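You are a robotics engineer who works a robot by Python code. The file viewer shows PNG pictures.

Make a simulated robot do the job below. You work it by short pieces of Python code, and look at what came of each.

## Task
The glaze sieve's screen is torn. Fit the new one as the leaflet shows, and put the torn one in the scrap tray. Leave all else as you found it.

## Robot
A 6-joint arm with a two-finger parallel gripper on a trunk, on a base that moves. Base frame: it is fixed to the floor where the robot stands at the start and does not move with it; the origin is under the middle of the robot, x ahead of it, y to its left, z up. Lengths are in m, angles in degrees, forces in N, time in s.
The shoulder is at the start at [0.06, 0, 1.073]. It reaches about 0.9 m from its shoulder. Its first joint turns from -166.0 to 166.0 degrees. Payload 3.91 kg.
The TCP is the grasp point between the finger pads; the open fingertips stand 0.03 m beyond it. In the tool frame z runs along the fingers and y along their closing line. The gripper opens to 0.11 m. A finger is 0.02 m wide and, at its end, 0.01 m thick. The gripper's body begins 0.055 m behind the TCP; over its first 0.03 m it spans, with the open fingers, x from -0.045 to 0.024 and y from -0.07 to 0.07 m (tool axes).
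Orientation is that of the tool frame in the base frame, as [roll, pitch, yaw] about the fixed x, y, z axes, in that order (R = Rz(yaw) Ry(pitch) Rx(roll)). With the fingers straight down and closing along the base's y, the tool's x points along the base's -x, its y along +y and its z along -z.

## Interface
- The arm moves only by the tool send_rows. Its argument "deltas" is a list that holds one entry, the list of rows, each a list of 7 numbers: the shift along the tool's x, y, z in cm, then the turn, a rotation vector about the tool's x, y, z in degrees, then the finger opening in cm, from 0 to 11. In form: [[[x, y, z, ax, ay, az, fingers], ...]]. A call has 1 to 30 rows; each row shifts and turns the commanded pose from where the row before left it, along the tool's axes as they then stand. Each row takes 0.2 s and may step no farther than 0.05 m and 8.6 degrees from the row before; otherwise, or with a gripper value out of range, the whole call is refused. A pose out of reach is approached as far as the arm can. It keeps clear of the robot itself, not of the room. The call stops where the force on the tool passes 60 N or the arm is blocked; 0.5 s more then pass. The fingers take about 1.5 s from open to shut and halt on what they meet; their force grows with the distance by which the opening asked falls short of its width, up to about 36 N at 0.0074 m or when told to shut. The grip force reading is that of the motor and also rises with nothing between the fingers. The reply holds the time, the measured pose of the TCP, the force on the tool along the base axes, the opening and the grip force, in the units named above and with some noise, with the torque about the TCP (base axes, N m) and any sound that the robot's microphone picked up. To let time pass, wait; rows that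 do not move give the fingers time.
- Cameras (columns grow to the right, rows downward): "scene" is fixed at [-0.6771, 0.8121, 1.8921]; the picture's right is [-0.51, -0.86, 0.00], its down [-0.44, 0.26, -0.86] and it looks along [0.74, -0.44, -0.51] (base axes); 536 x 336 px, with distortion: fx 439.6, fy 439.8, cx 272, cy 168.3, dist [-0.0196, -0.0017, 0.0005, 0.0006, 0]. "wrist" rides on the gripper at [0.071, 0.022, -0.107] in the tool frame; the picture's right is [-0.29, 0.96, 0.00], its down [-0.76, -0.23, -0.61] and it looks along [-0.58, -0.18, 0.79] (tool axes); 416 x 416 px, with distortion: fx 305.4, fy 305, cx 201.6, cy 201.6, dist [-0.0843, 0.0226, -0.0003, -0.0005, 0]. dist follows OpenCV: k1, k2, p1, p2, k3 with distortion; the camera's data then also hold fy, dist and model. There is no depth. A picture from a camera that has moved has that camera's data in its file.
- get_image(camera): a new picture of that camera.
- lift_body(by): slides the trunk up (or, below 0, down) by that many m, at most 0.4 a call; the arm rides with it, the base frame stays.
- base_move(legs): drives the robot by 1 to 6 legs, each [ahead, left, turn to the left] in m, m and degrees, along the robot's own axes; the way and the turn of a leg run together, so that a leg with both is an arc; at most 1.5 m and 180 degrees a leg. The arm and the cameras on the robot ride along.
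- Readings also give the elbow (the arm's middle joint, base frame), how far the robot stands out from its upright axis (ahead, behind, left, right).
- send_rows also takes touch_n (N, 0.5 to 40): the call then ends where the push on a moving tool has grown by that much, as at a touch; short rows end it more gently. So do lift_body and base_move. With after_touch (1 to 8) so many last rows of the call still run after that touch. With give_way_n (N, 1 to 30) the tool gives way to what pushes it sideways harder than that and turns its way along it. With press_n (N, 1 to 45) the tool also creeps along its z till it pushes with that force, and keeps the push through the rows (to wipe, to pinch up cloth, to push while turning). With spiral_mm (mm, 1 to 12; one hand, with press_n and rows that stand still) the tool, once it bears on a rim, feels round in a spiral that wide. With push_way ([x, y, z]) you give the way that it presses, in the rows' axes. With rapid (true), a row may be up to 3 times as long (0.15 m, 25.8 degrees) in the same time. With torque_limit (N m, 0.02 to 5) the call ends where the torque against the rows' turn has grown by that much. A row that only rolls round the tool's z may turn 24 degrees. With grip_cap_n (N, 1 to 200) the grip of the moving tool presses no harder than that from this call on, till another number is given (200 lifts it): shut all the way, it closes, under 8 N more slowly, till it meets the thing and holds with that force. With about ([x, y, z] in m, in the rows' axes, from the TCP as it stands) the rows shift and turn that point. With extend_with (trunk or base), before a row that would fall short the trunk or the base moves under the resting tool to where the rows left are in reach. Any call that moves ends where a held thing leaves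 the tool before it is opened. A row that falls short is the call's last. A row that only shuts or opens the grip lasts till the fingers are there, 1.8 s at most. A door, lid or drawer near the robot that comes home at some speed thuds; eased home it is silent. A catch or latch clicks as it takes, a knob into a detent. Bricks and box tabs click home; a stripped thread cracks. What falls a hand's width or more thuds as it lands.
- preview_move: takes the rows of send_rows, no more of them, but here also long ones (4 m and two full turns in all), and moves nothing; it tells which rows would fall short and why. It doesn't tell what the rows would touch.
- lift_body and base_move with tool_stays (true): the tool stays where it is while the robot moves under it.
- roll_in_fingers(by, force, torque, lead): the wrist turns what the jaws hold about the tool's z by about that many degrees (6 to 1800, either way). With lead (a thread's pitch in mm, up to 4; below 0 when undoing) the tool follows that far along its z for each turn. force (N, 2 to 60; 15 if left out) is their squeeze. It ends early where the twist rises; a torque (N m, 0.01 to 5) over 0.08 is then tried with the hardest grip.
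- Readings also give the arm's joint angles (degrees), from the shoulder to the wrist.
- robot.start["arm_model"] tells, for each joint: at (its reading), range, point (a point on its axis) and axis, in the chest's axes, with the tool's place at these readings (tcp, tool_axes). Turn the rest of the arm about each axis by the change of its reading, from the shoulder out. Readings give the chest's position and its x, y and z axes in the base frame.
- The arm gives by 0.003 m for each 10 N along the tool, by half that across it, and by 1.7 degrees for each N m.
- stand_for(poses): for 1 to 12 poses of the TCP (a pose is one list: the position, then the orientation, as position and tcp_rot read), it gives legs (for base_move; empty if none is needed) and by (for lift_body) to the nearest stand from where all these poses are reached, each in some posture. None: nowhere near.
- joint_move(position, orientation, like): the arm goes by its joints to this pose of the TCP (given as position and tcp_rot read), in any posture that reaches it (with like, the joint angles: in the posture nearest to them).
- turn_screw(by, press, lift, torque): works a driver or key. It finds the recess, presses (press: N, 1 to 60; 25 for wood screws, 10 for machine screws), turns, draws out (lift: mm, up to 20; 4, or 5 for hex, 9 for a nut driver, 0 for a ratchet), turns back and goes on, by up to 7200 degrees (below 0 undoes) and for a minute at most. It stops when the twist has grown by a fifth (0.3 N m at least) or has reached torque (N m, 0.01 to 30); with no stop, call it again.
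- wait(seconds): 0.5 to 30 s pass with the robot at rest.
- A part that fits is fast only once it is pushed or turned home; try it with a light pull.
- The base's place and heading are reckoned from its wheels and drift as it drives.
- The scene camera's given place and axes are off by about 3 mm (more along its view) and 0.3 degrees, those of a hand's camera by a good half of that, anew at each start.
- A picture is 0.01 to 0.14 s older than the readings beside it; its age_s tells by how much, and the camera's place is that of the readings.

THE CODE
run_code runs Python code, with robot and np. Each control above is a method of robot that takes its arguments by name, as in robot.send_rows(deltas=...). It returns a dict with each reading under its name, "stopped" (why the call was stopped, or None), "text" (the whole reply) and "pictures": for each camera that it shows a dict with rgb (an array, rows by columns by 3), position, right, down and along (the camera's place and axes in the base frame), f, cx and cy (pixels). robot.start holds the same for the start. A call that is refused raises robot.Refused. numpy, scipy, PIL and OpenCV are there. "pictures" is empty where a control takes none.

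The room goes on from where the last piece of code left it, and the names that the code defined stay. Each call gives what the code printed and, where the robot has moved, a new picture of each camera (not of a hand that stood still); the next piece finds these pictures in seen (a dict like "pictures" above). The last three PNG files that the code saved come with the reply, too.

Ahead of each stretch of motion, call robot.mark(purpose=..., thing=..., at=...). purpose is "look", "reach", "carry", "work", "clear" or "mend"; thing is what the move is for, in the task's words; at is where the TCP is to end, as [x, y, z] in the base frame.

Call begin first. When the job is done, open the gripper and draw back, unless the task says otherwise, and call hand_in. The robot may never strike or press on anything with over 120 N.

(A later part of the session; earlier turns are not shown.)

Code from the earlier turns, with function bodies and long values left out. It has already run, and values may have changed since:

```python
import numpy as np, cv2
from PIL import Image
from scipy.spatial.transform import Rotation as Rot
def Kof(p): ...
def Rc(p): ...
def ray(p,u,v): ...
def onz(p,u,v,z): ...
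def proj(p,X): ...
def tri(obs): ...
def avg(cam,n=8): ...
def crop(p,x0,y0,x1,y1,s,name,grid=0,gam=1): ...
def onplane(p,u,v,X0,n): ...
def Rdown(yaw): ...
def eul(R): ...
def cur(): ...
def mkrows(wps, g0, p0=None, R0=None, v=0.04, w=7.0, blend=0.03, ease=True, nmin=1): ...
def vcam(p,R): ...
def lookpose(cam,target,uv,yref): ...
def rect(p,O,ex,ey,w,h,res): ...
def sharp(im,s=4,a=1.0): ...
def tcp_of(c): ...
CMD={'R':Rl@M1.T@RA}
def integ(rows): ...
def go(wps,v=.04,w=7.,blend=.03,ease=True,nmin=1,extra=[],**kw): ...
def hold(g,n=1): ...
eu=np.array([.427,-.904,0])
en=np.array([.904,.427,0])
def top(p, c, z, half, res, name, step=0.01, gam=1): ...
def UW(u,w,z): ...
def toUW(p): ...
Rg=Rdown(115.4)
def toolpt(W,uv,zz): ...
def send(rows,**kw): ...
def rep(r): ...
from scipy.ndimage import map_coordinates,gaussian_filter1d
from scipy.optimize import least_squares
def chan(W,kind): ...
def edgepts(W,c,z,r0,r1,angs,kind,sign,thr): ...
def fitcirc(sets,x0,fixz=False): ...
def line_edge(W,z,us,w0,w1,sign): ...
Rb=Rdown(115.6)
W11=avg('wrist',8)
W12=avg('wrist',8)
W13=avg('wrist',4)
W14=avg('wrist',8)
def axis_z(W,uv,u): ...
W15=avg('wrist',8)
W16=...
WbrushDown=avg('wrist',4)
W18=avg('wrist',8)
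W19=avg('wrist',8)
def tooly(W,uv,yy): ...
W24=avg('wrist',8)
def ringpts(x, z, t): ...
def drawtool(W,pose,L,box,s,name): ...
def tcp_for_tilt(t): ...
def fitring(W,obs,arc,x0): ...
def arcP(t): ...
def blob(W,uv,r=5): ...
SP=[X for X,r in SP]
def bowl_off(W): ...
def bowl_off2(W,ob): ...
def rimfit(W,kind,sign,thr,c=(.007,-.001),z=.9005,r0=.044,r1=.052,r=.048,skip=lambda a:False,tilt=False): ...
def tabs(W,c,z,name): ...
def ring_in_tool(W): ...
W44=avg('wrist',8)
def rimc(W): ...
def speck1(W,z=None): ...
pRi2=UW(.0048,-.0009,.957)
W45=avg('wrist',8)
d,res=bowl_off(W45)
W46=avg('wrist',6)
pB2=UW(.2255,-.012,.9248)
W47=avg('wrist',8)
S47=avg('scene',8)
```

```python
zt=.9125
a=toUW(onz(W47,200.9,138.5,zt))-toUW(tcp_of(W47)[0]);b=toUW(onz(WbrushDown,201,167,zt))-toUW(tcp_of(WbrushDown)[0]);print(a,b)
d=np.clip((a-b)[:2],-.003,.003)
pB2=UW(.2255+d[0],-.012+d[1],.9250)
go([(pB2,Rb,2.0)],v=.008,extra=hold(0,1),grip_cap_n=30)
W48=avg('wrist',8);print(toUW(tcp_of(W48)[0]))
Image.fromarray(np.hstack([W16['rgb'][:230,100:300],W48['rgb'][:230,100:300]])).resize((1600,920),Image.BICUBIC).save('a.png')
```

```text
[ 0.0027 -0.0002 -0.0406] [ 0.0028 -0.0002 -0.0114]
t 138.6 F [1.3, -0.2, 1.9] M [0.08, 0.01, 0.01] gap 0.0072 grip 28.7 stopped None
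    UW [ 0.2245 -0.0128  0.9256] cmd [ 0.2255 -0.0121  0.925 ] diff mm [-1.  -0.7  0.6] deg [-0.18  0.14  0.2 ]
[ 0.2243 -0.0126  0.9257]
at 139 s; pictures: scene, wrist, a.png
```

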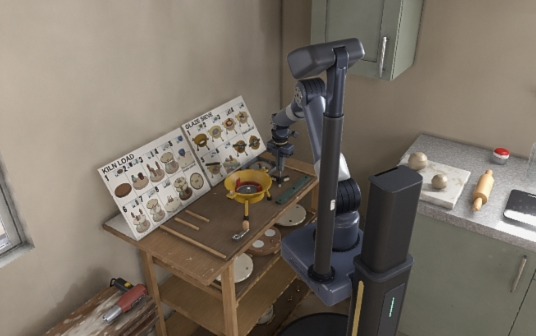

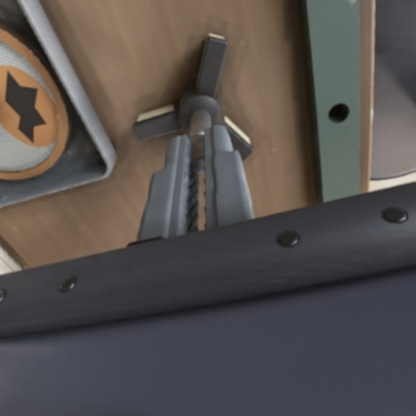

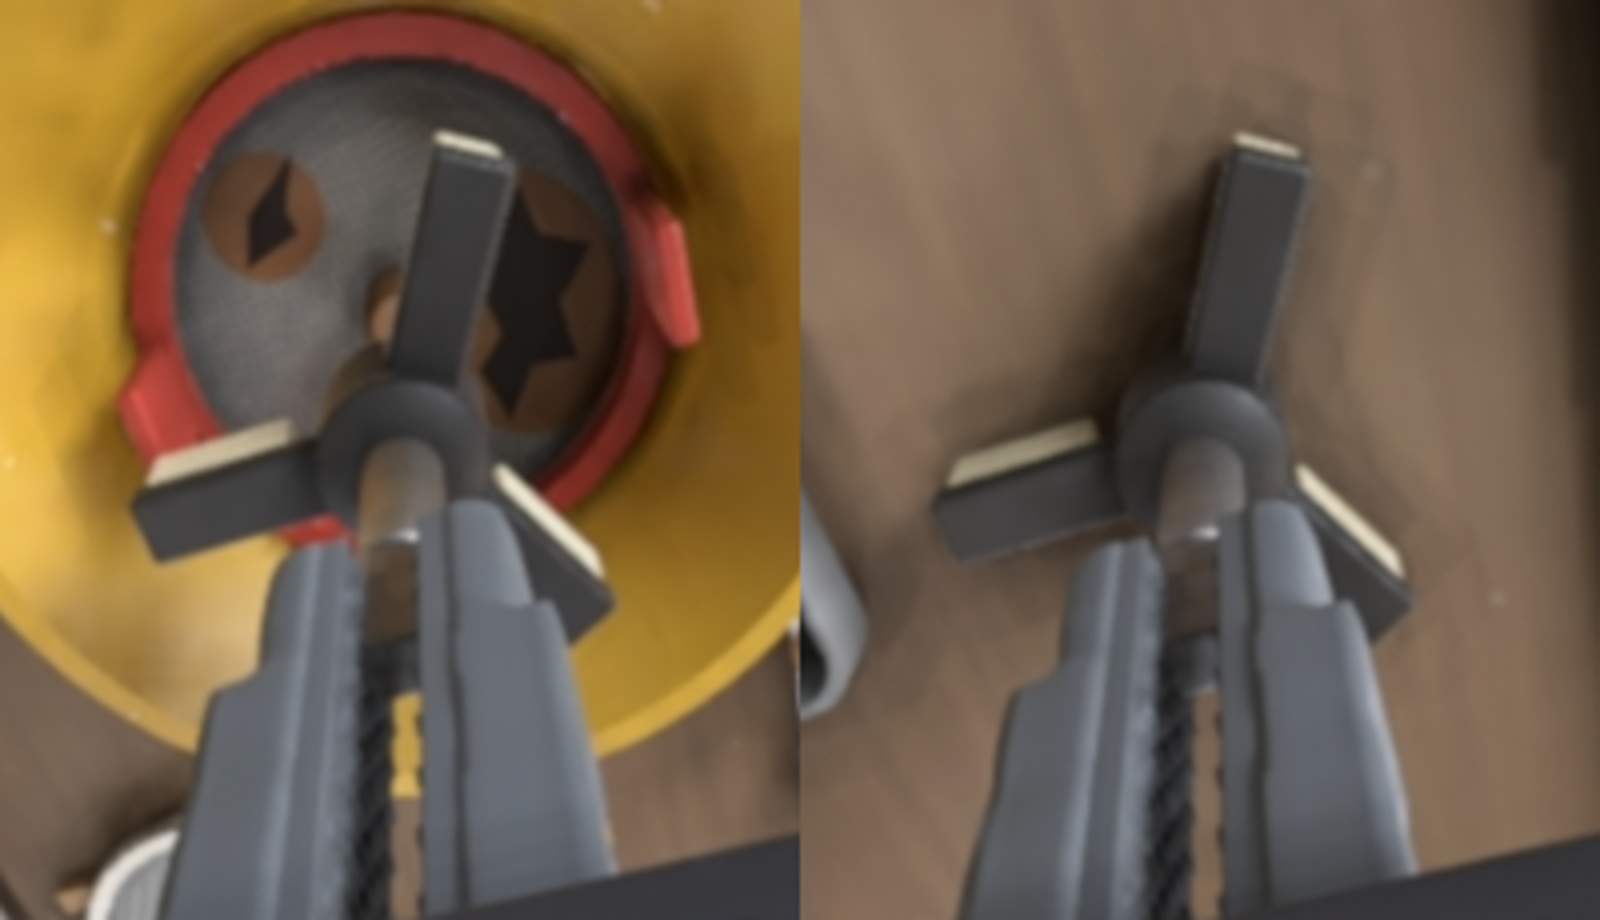

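```python
def pintop(W,uv0,z=.9155):
    c=toUW(onz(W,*uv0,z));P=edgepts(W,c[:2],z,.004,.009,list(range(100,261,6))+list(range(-60,61,6)),'gray',-1,6)
    Q=np.array([toUW(onz(W,*uv,z)) for uv in P]);s=least_squares(lambda x:np.hypot(Q[:,0]-x[0],Q[:,1]-x[1])-x[2],[c[0],c[1],.0065],loss='cauchy',f_scale=.0002,x_scale=.001)
    d,res=bowl_off(W);return c[:2]-d[:2]+d[2]*np.array([-.37,.11]),s.x
print(pintop(W18,(199.3,121)),pintop(W19,(201.3,138)),pintop(W46,(201.7,135.2)),pintop(W45,(201.7,134.2)))
pB3=UW(.0053,-.0009,.989)
robot.mark(purpose='carry',thing='brush',at=pB3.tolist())
go([(UW(.2255,-.012,1.092),Rb,0),(UW(.0053,-.0009,1.092),Rb,0),(pB3+[0,0,.052],Rb,0)],v=.03,blend=.04,extra=hold(0,2))
W49=avg('wrist',8)
d,res=bowl_off(W49);print('rel',toUW(tcp_of(W49)[0])-d,res,rimc(W49),toUW(tcp_of(W49)[0]))
crop(W49,70,0,330,240,4,'a.png',10)
```

```text
(array([ 0.0082, -0.0017]), array([ 0.0078, -0.0012,  0.0061])) (array([ 0.0083, -0.0014]), array([ 0.0086, -0.0022,  0.0062])) (array([ 0.008 , -0.0022]), array([ 0.007 , -0.0028,  0.0064])) (array([ 0.009 , -0.0026]), array([ 0.0085, -0.002 ,  0.0063]))
t 142.3 F [0.9, -0.2, -0.6] M [-0.03, -0.03, 0.04] gap 0.0072 grip 29.1 stopped None
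    mean force: [0.12, -0.19, -0.94]
    UW [ 0.0023 -0.0007  1.0411] cmd [ 0.0053 -0.0009  1.041 ] diff mm [-3.   0.2  0.1] deg [-0.35  0.27  0.3 ]
rel [ 0.0033 -0.002   1.0403] 0.06091018110648605 (array([ 0.0067, -0.0003,  0.9464]), 84) [ 0.0029 -0.0014  1.041 ]
at 142 s; pictures: scene, wrist, a.png
```

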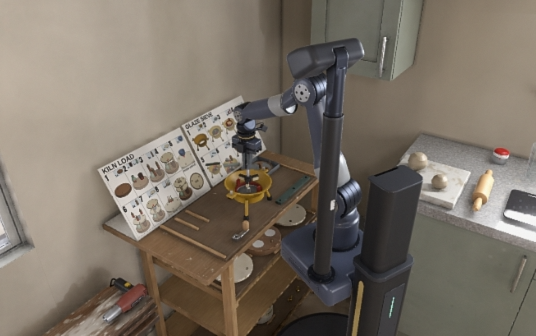

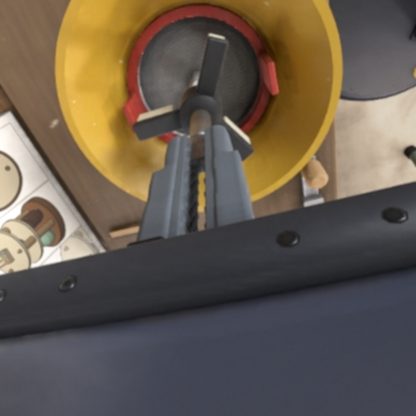

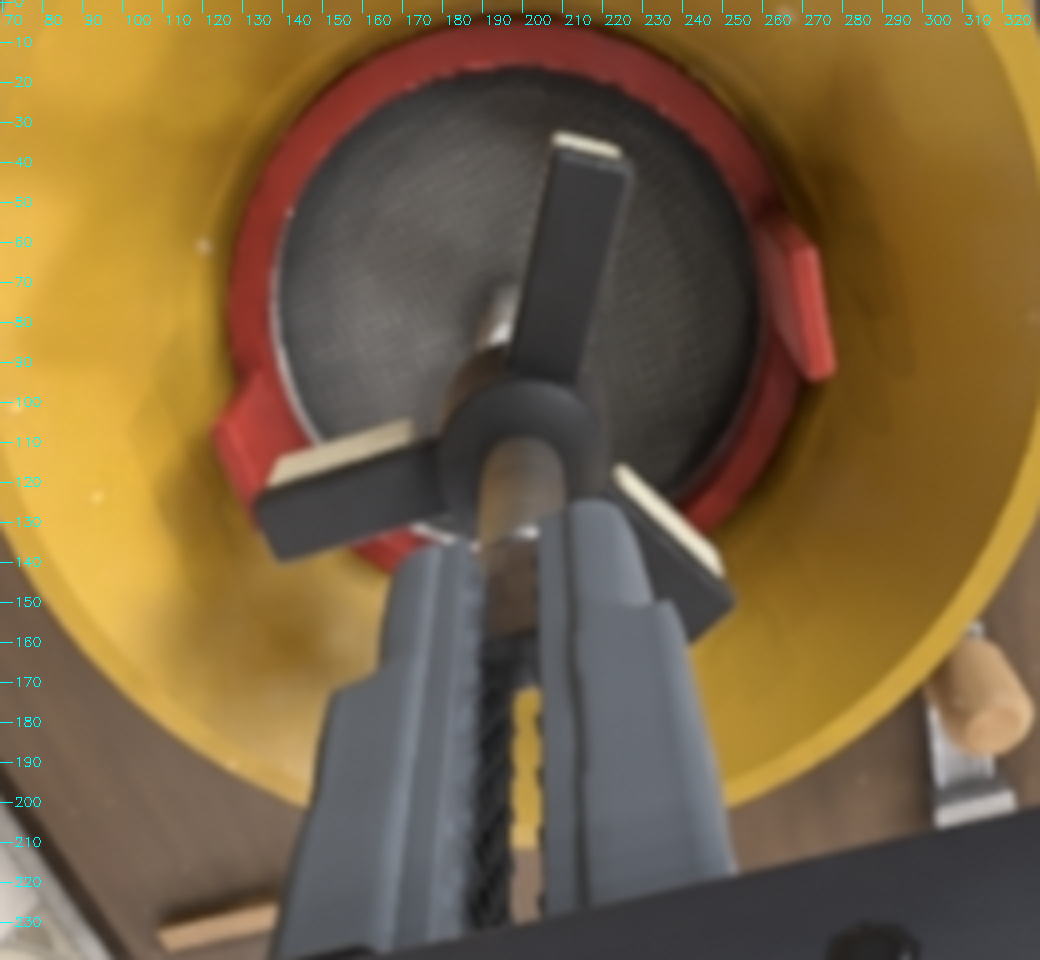

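```python
pB3=UW(.0054,-.0005,.989)
r=go([(pB3+[0,0,.04],Rb,0),(pB3+[0,0,-.005],Rb,0)],v=.003,blend=.003,ease=False,touch_n=5)
W50=avg('wrist',8)
d,res=bowl_off(W50);print('rel',toUW(tcp_of(W50)[0])-d,res)
Image.fromarray(np.hstack([W15['rgb'][:230,80:320],W50['rgb'][:230,80:320]])).resize((1680,805),Image.BICUBIC).save('a.png')
```

```text
t 147.0 F [-0.5, 0.6, 0.2] M [0.01, 0.0, -0.01] gap 0.0072 grip 29.2 stopped stopped in row 20: the force on the tool changed by as much as was asked; the commanded pose now lies on the row's line, as far along as the tool got
    UW [ 0.0034 -0.0014  0.9911] cmd [ 0.0054 -0.0005  0.9911] diff mm [-2.  -0.9  0. ] deg [-0.22  0.23  0.3 ]
rel [ 0.0041 -0.0015  0.9904] 0.05748092615084488
at 147 s; pictures: scene, wrist, a.png
```

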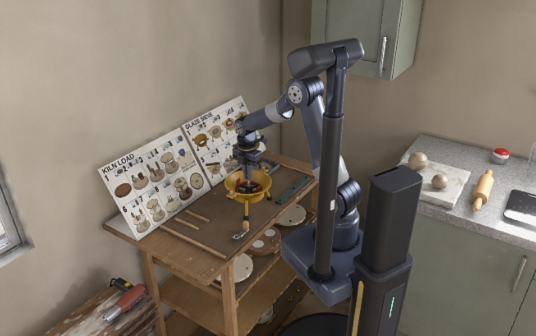

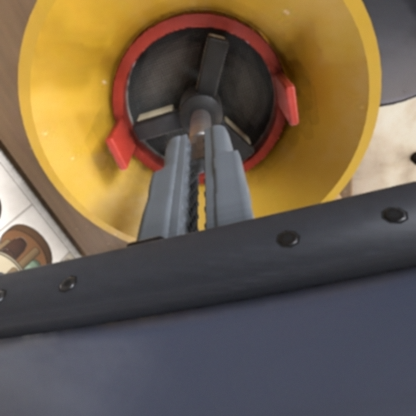

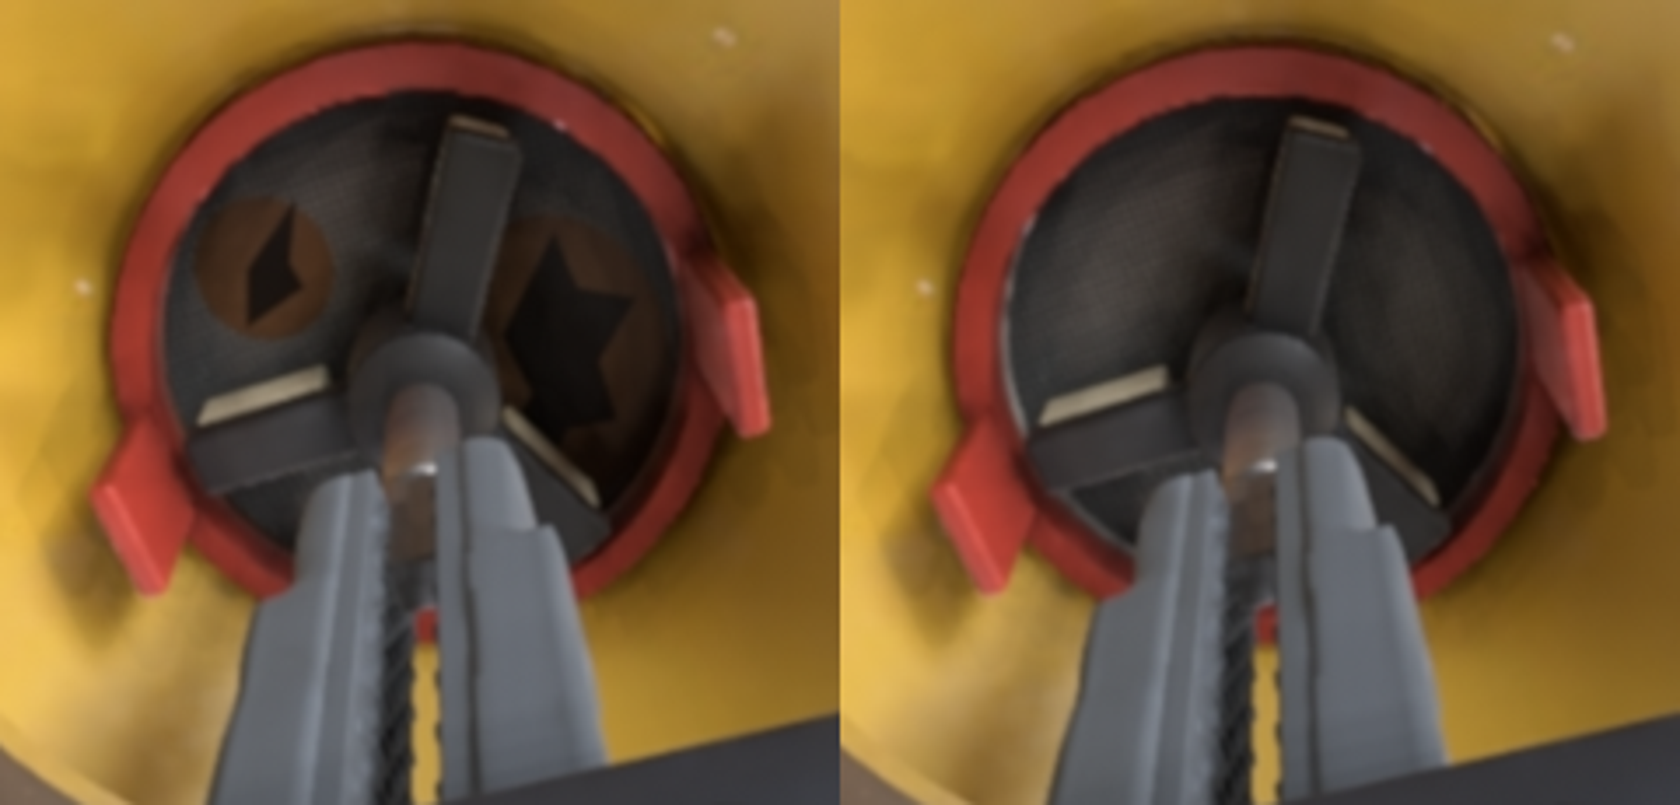

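```python
CMD['p'][2]=.9903
robot.mark(purpose='clear',thing='brush',at=(CMD['p']+[0,0,.04]).tolist())
send(hold(2.6,1))
W51=avg('wrist',8)
pBar2=UW(.1983,-.097,.866)
robot.mark(purpose='reach',thing='bar',at=pBar2.tolist())
go([(UW(.0054,-.0005,1.034),Rb,3.2),(UW(.1983,-.097,1.03),Rb,4.2),(pBar2+[0,0,.022],Rb,4.2)],v=.033,blend=.04,extra=hold(4.2,1))
W52=avg('wrist',8);print(toUW(tcp_of(W52)[0]))
crop(W51,120,80,280,220,6,'a.png',10)
_=top(W52,UW(.2,-.098,0),.8425,.06,.00012,'b.png',step=.005)
```

```text
t 147.6 F [0.1, 0.3, 1.1] M [0.01, 0.0, 0.0] gap 0.0261 grip 0.0 stopped None
    mean force: [-0.37, 0.03, 0.3]
    UW [ 0.0021 -0.0013  0.9902] cmd [ 0.0054 -0.0005  0.9903] diff mm [-3.3 -0.8 -0.1] deg [-0.35  0.27  0.3 ]
t 151.2 F [0.2, 0.5, 0.1] M [-0.03, 0.0, -0.01] gap 0.0415 grip 0.0 stopped None
    UW [ 0.1963 -0.0975  0.8872] cmd [ 0.1983 -0.097   0.888 ] diff mm [-2.  -0.5 -0.8] deg [ 0.04 -0.09 -0.2 ]
[ 0.1967 -0.098   0.8876]
at 151 s; pictures: scene, wrist, a.png, b.png
```

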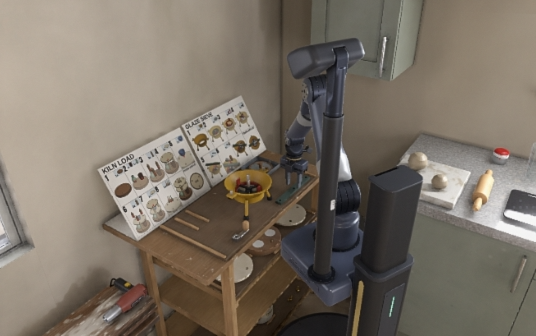

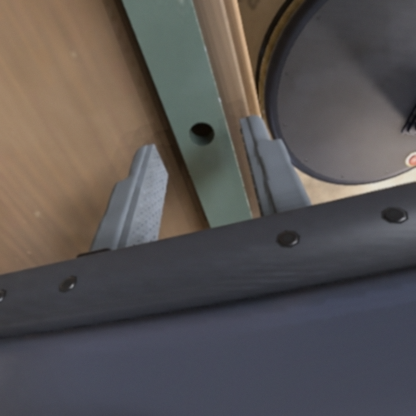

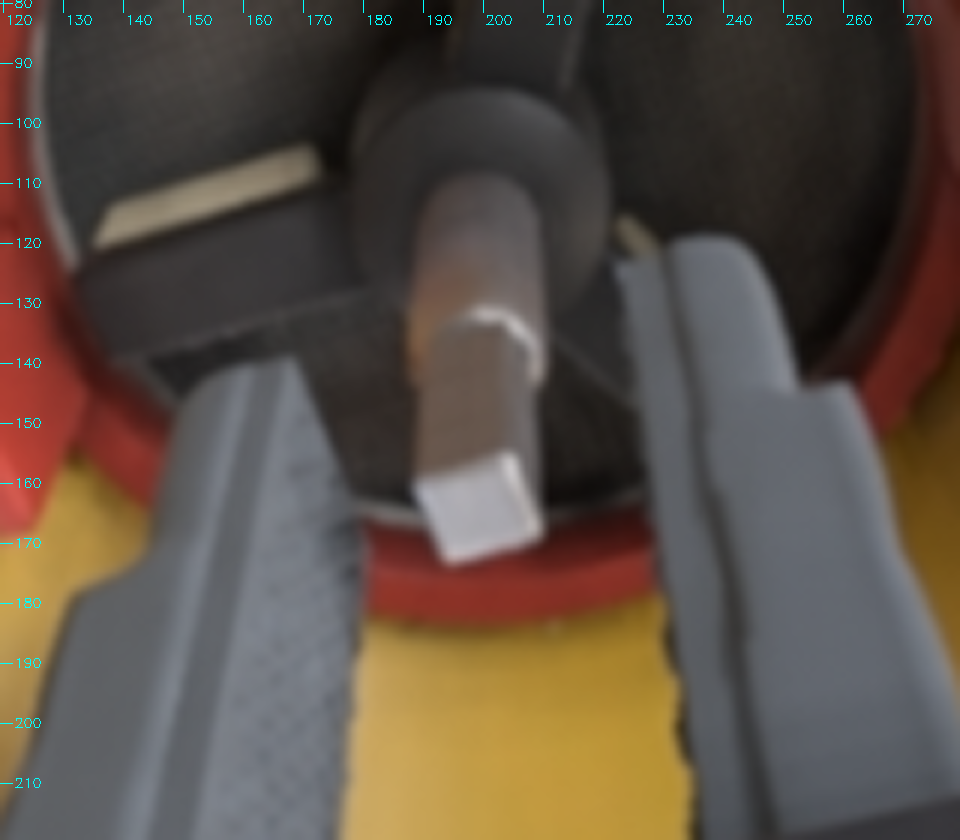

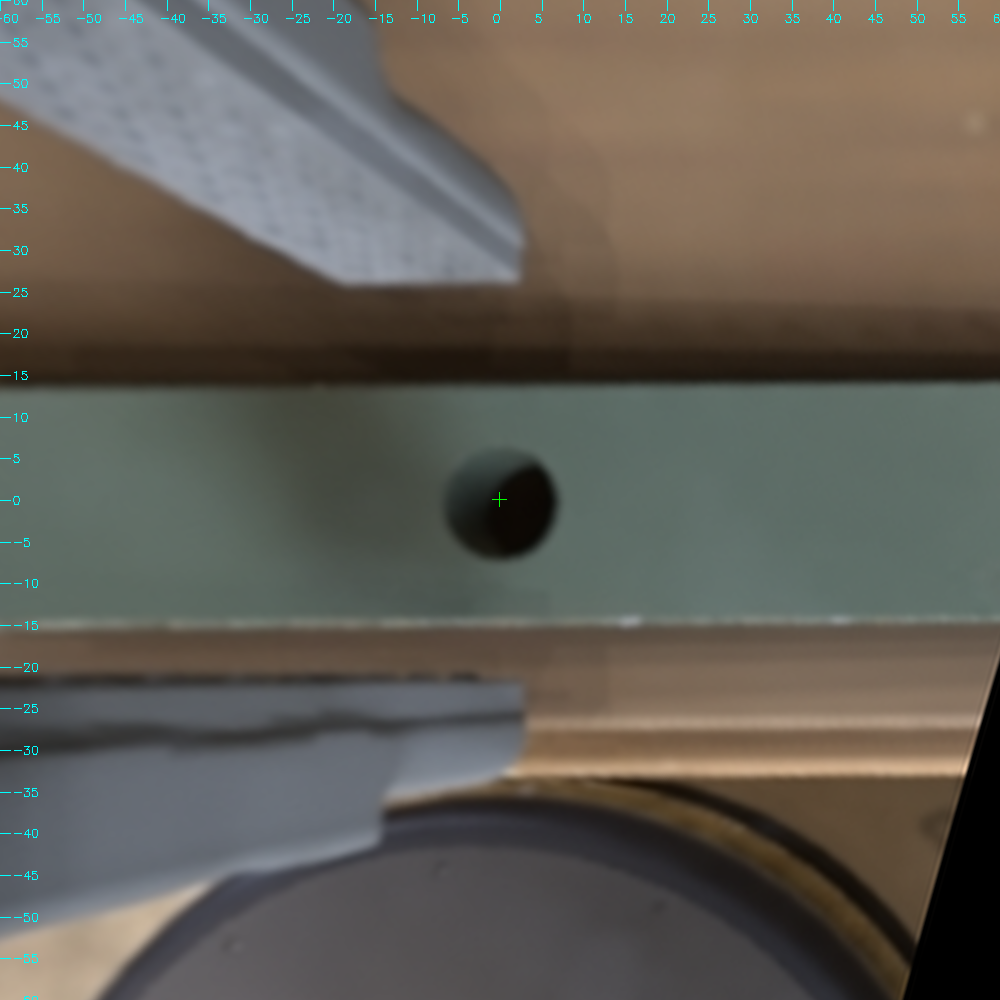

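```python
pBar2=UW(.1986,-.0973,.8665)
go([(pBar2,Rb,3.8)],v=.008,extra=hold(0,1),grip_cap_n=200)
W53=avg('wrist',8);print(toUW(tcp_of(W53)[0]))
Image.fromarray(np.hstack([W13['rgb'][:240,90:290],W53['rgb'][:240,90:290]])).resize((1600,960),Image.BICUBIC).save('a.png')
def bar_in_tool(W,zz=.0235):
    p,R=tcp_of(W);I=W['rgb'].astype(float);G=(I[...,1]-I[...,0])/(I.sum(2)+30);out=[]
    for y0,sg in ((-.014,1),(.014,-1)):
        pts=[]
        for x in list(np.linspace(.022,.066,23)):
            ys=np.linspace(y0-.003,y0+.003,61);uv=proj(W,[p+R@[x,y,zz] for y in ys])
            if uv.min()<1: continue
            pr=map_coordinates(G,[uv[:,1],uv[:,0]],order=1);pts.append((x,ys[(sg*gaussian_filter1d(pr,4,order=1)).argmax()]))
        pts=np.array(pts);k=np.polyfit(pts[:,0],pts[:,1],1);out.append((round(np.degrees(k[0]),2),round(np.polyval(k,.04),4)))
    L=I.mean(2);P=[]
    for a in np.radians(np.arange(-80,81,5)):
        rs=np.linspace(.004,.0095,56);Q=np.array([[.0025+r*np.cos(a),r*np.sin(a),zz] for r in rs]);uv=proj(W,p+Q@R.T)
        pr=map_coordinates(L,[uv[:,1],uv[:,0]],order=1);P.append(Q[gaussian_filter1d(pr,4,order=1).argmax()])
    P=np.array(P);s=least_squares(lambda x:np.hypot(P[:,0]-x[0],P[:,1]-x[1])-.0066,[.0025,0],loss='cauchy',f_scale=.0002,x_scale=.001)
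    return out,s.x
for W in (W11,W12,W13,W53): print(bar_in_tool(W))
for k,W in (('W11',W11),('W12',W12)):
    d,res=bowl_off(W);p,R=tcp_of(W);print(k,toUW(p)-d,res,np.degrees(Rot.from_matrix(R@Rb.T).as_rotvec()))
d,res=bowl_off(W51);print('shaft now',toUW(onz(W51,199.3,164,.976+d[2]))-d,res)
d,res=bowl_off(W11);print('shaft then',toUW(onz(W11,201.7,177.5,.976+d[2]))-d,res)
```

```text
t 153.3 F [-0.5, -2.5, 1.5] M [0.13, 0.08, 0.02] gap 0.0276 grip 35.3 stopped None
    UW [ 0.1977 -0.0969  0.8675] cmd [ 0.1986 -0.0973  0.8665] diff mm [-0.9  0.4  1. ] deg [-0.  -0.  -0.2]
[ 0.198  -0.0969  0.8659]
([(np.float64(0.08), np.float64(-0.0147)), (np.float64(-0.77), np.float64(0.0148))], array([ 0.0028, -0.0002]))
([(np.float64(1.52), np.float64(-0.0149)), (np.float64(-1.11), np.float64(0.0151))], array([ 0.0026, -0.0003]))
([(np.float64(0.2), np.float64(-0.0152)), (np.float64(0.02), np.float64(0.0146))], array([ 0.0025, -0.0003]))
([(np.float64(-0.05), np.float64(-0.015)), (np.float64(-0.35), np.float64(0.0145))], array([ 0.0027, -0.    ]))
W11 [ 0.0044 -0.001   0.9805] 0.0007299694197513418 [-0.0991  0.3767  0.0121]
W12 [ 0.0037 -0.0015  1.0227] 0.13164896031582884 [-0.0681  0.3659  0.1027]
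shaft now [ 0.0066 -0.0013  0.976 ] 0.05846865100015464
shaft then [ 0.0061 -0.0012  0.976 ] 0.0007299694197513418
at 153 s; pictures: scene, wrist, a.png
```

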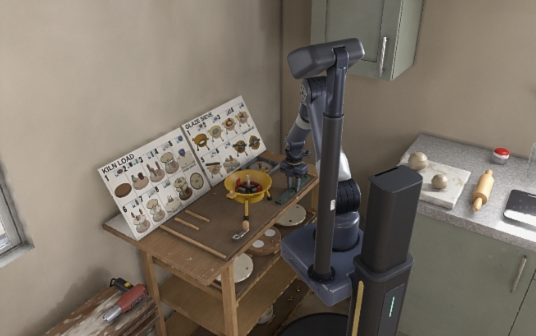

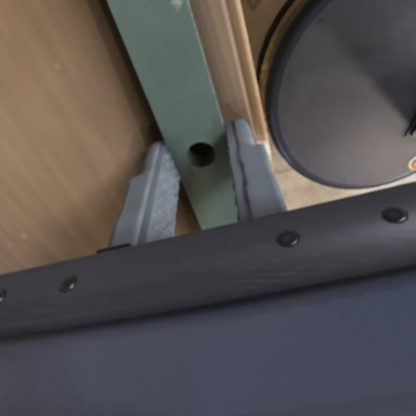

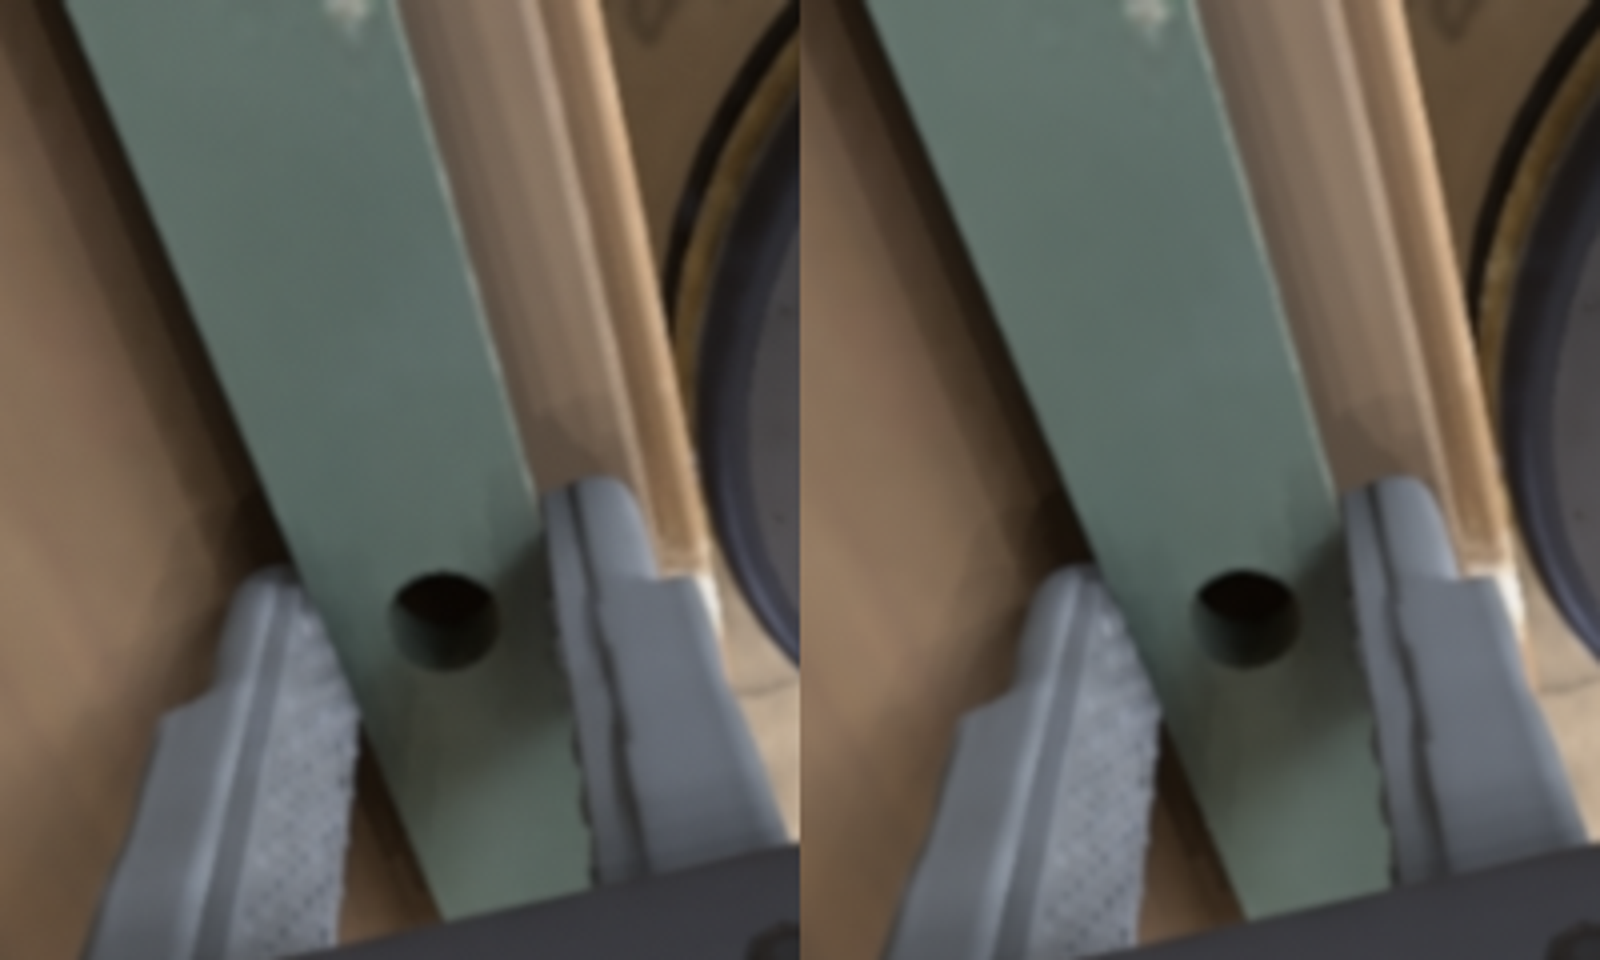

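```python
pBar3=UW(.0058,-.0004,.9805)
robot.mark(purpose='carry',thing='bar',at=pBar3.tolist())
go([(UW(.1986,-.0973,1.04),Rb,0),(UW(.0058,-.0004,1.04),Rb,0),(pBar3+[0,0,.035],Rb,0)],v=.028,blend=.035,extra=hold(0,2))
W54=avg('wrist',8)
d,res=bowl_off(W54);p,R=tcp_of(W54);print('rel',toUW(p)-d,res,np.degrees(Rot.from_matrix(R@Rb.T).as_rotvec()),rimc(W54),d,bar_in_tool(W54))
Image.fromarray(np.hstack([W12['rgb'][:240,70:330],W54['rgb'][:240,70:330]])).resize((1560,720),Image.BICUBIC).save('a.png')
```

```text
t 157.0 F [0.1, -1.1, -2.4] M [-0.03, 0.03, 0.01] gap 0.0276 grip 35.6 stopped None
    mean force: [-0.25, -0.27, -2.3]
    UW [ 0.0021 -0.0003  1.015 ] cmd [ 0.0058 -0.0004  1.0155] diff mm [-3.7  0.1 -0.5] deg [-0.  -0.  -0.2]
rel [ 0.0028 -0.0011  1.0152] 0.057621619387319356 [-0.0376  0.1827 -0.281 ] (array([ 0.0068, -0.0004,  0.9452]), 79) [-0.0001  0.0004 -0.0008] ([(np.float64(0.29), np.float64(-0.0146)), (np.float64(0.06), np.float64(0.0145))], array([0.0029, 0.    ]))
at 157 s; pictures: scene, wrist, a.png
```

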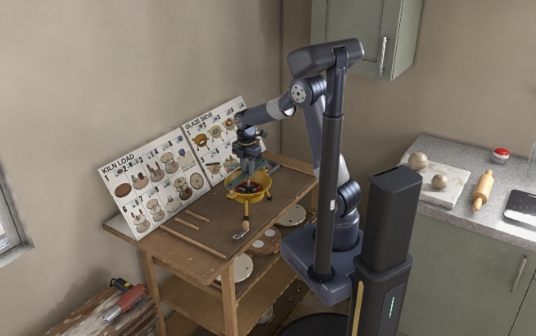

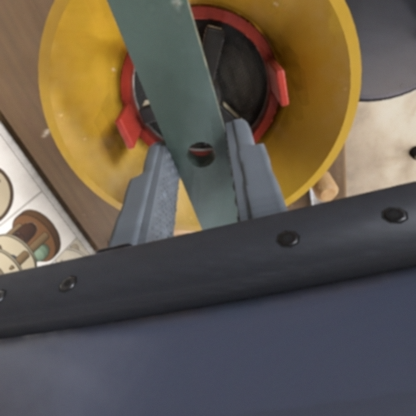

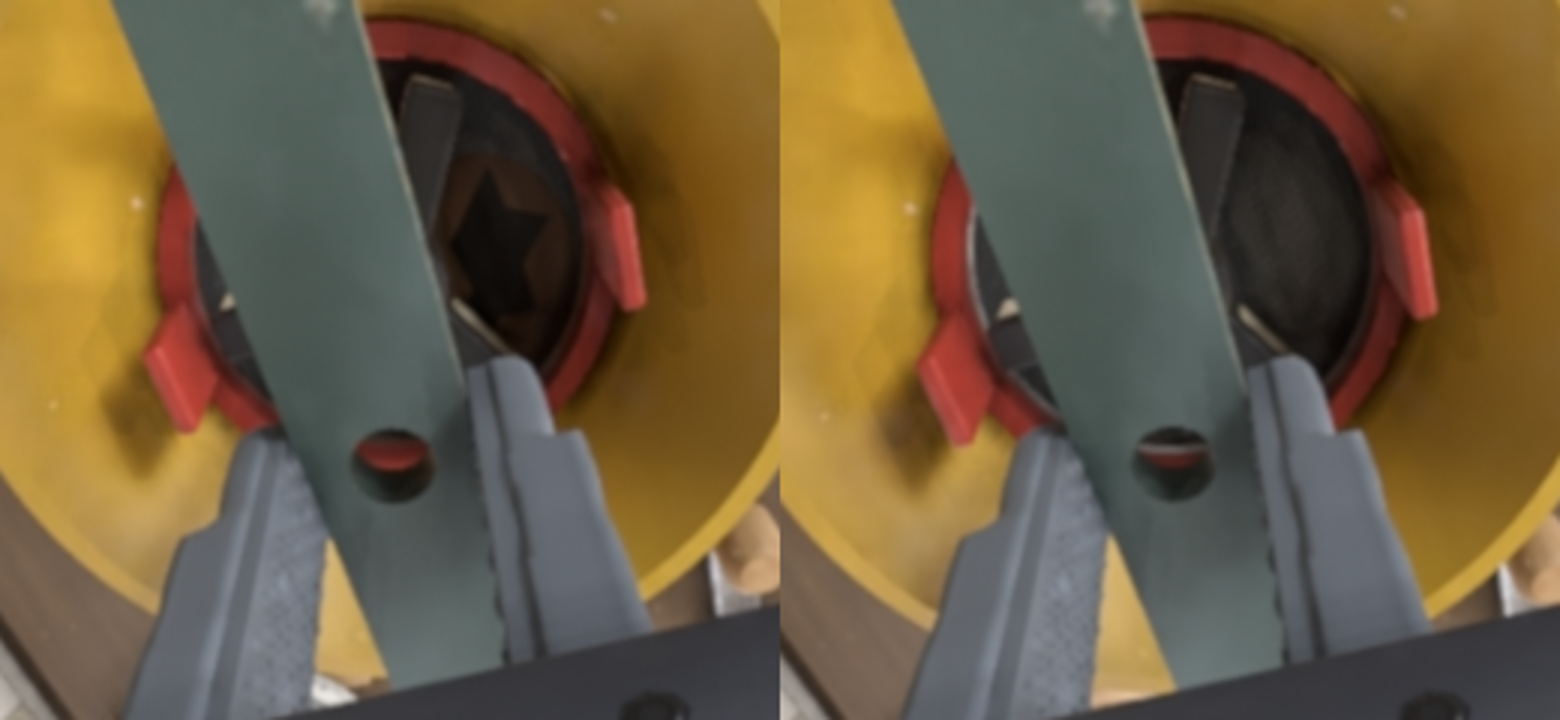

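```python
Rb2=Rdown(115.8)
pBar3=UW(.0069,-.0005,.9805)
r=go([(pBar3+[0,0,.0315],Rb2,0),(pBar3+[0,0,-.006],Rb2,0)],v=.0022,blend=.002,ease=False,touch_n=10)
W55=avg('wrist',8)
d,res=bowl_off(W55);p,R=tcp_of(W55);print('rel',toUW(p)-d,res,np.degrees(Rot.from_matrix(R@Rb.T).as_rotvec()),bar_in_tool(W55))
Image.fromarray(np.hstack([W11['rgb'][:240,70:330],W55['rgb'][:240,70:330]])).resize((1560,720),Image.BICUBIC).save('a.png')
S55=avg('scene',10);crop(S55,215,140,285,215,14,'b.png',10,gam=.8)
```

```text
t 161.2 F [-0.7, 0.6, -1.5] M [0.02, -0.04, -0.15] gap 0.0276 grip 35.5 stopped stopped in row 19: the force on the tool changed by as much as was asked; the commanded pose now lies on the row's line, as far along as the tool got
    heard: snap
    UW [ 0.0032 -0.0006  0.9813] cmd [ 0.0069 -0.0005  0.9813] diff mm [-3.7 -0.1  0. ] deg [-0.09  0.18 -0.1 ]
rel [ 0.0048 -0.0011  0.9817] 0.05197622041497141 [-0.0362  0.1938  0.0751] ([(np.float64(-0.24), np.float64(-0.0145)), (np.float64(0.16), np.float64(0.0146))], array([0.0031, 0.0001]))
at 161 s; pictures: scene, wrist, a.png, b.png
```

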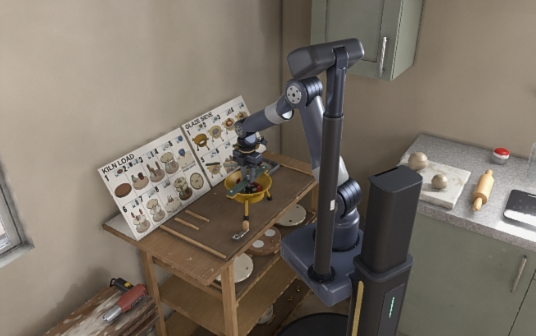

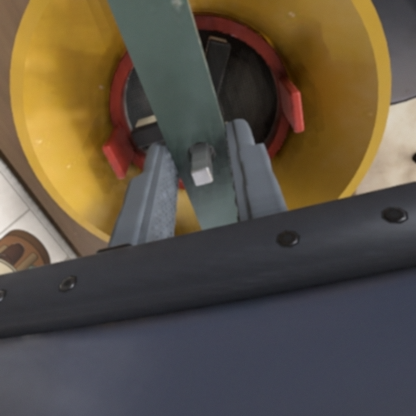

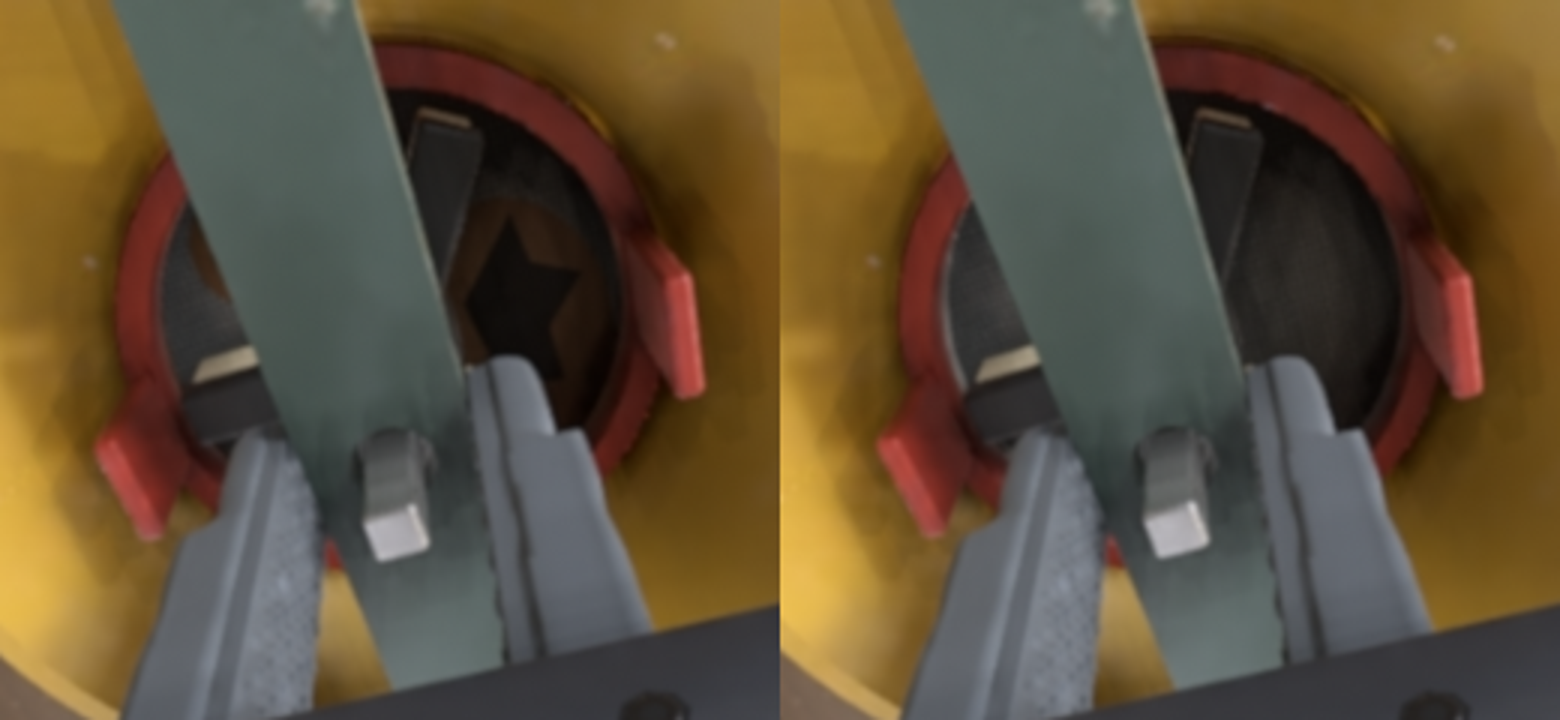

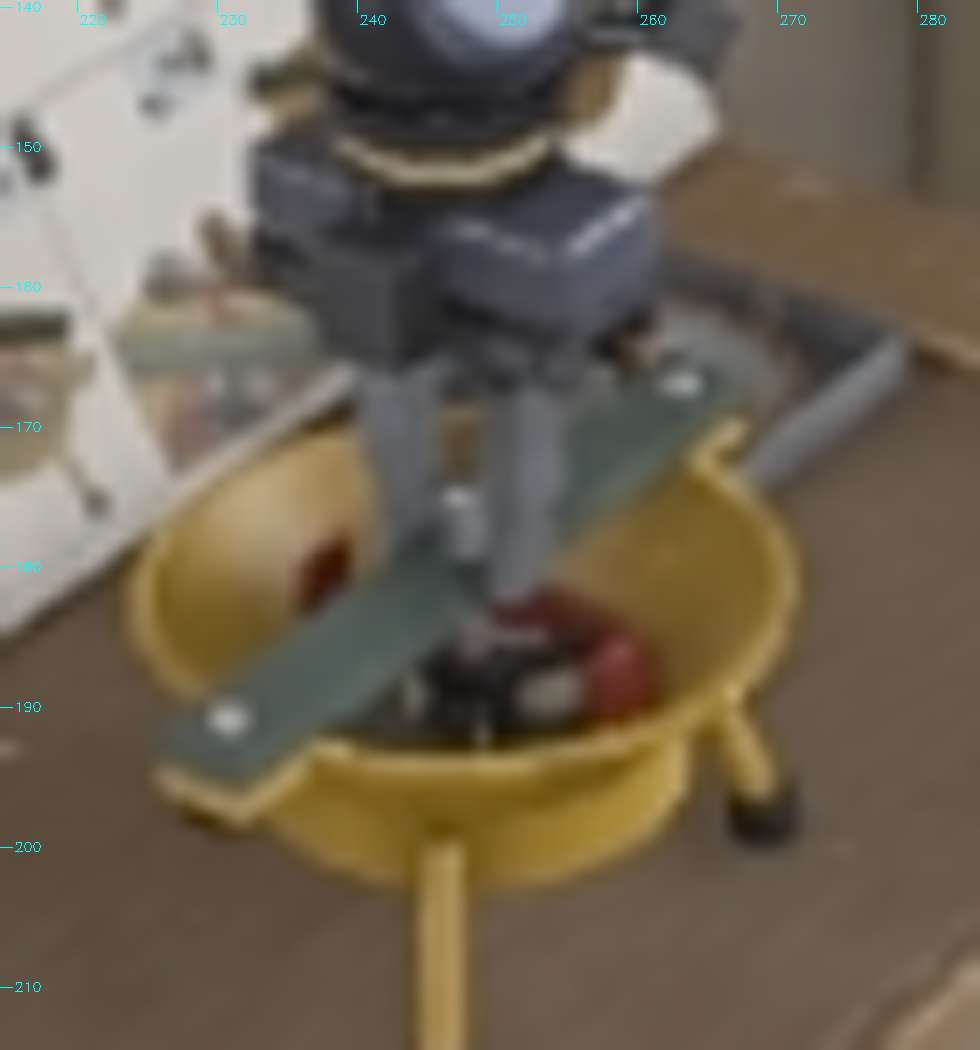

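```python
CMD['p'][2]=.9808
robot.mark(purpose='clear',thing='bar',at=(CMD['p']+[0,0,.04]).tolist())
send(hold(4.0,1))
W56=avg('wrist',8)
pCr2=UW(-.1985,-.092,.8645)
robot.mark(purpose='reach',thing='crank',at=pCr2.tolist())
go([(UW(.0069,-.0005,1.036),Rb2,4),(UW(-.1985,-.092,1.03),Rg,3.8),(pCr2+[0,0,.022],Rg,3.8)],v=.033,blend=.04,extra=hold(3.8,1))
W57=avg('wrist',8);print(toUW(tcp_of(W57)[0]))
crop(W56,120,80,280,220,6,'a.png',10)
_=top(W57,UW(-.197,-.093,0),.8465,.05,.0001,'b.png',step=.005)
```

```text
t 161.8 F [0.7, 0.2, -1.0] M [0.0, -0.01, 0.03] gap 0.0398 grip 0.1 stopped None
    mean force: [-0.22, 0.22, -0.18]
    UW [ 0.0048 -0.0011  0.9811] cmd [ 0.0069 -0.0005  0.9808] diff mm [-2.1 -0.6  0.3] deg [-0.13  0.27 -0.1 ]
t 165.2 F [-0.7, -0.3, 0.6] M [0.0, 0.01, 0.03] gap 0.038 grip 0.0 stopped None
    UW [-0.2009 -0.0934  0.8884] cmd [-0.1985 -0.092   0.8865] diff mm [-2.4 -1.4  1.9] deg [ 0.04 -0.09 -0.2 ]
[-0.2001 -0.0932  0.8883]
at 165 s; pictures: scene, wrist, a.png, b.png
```

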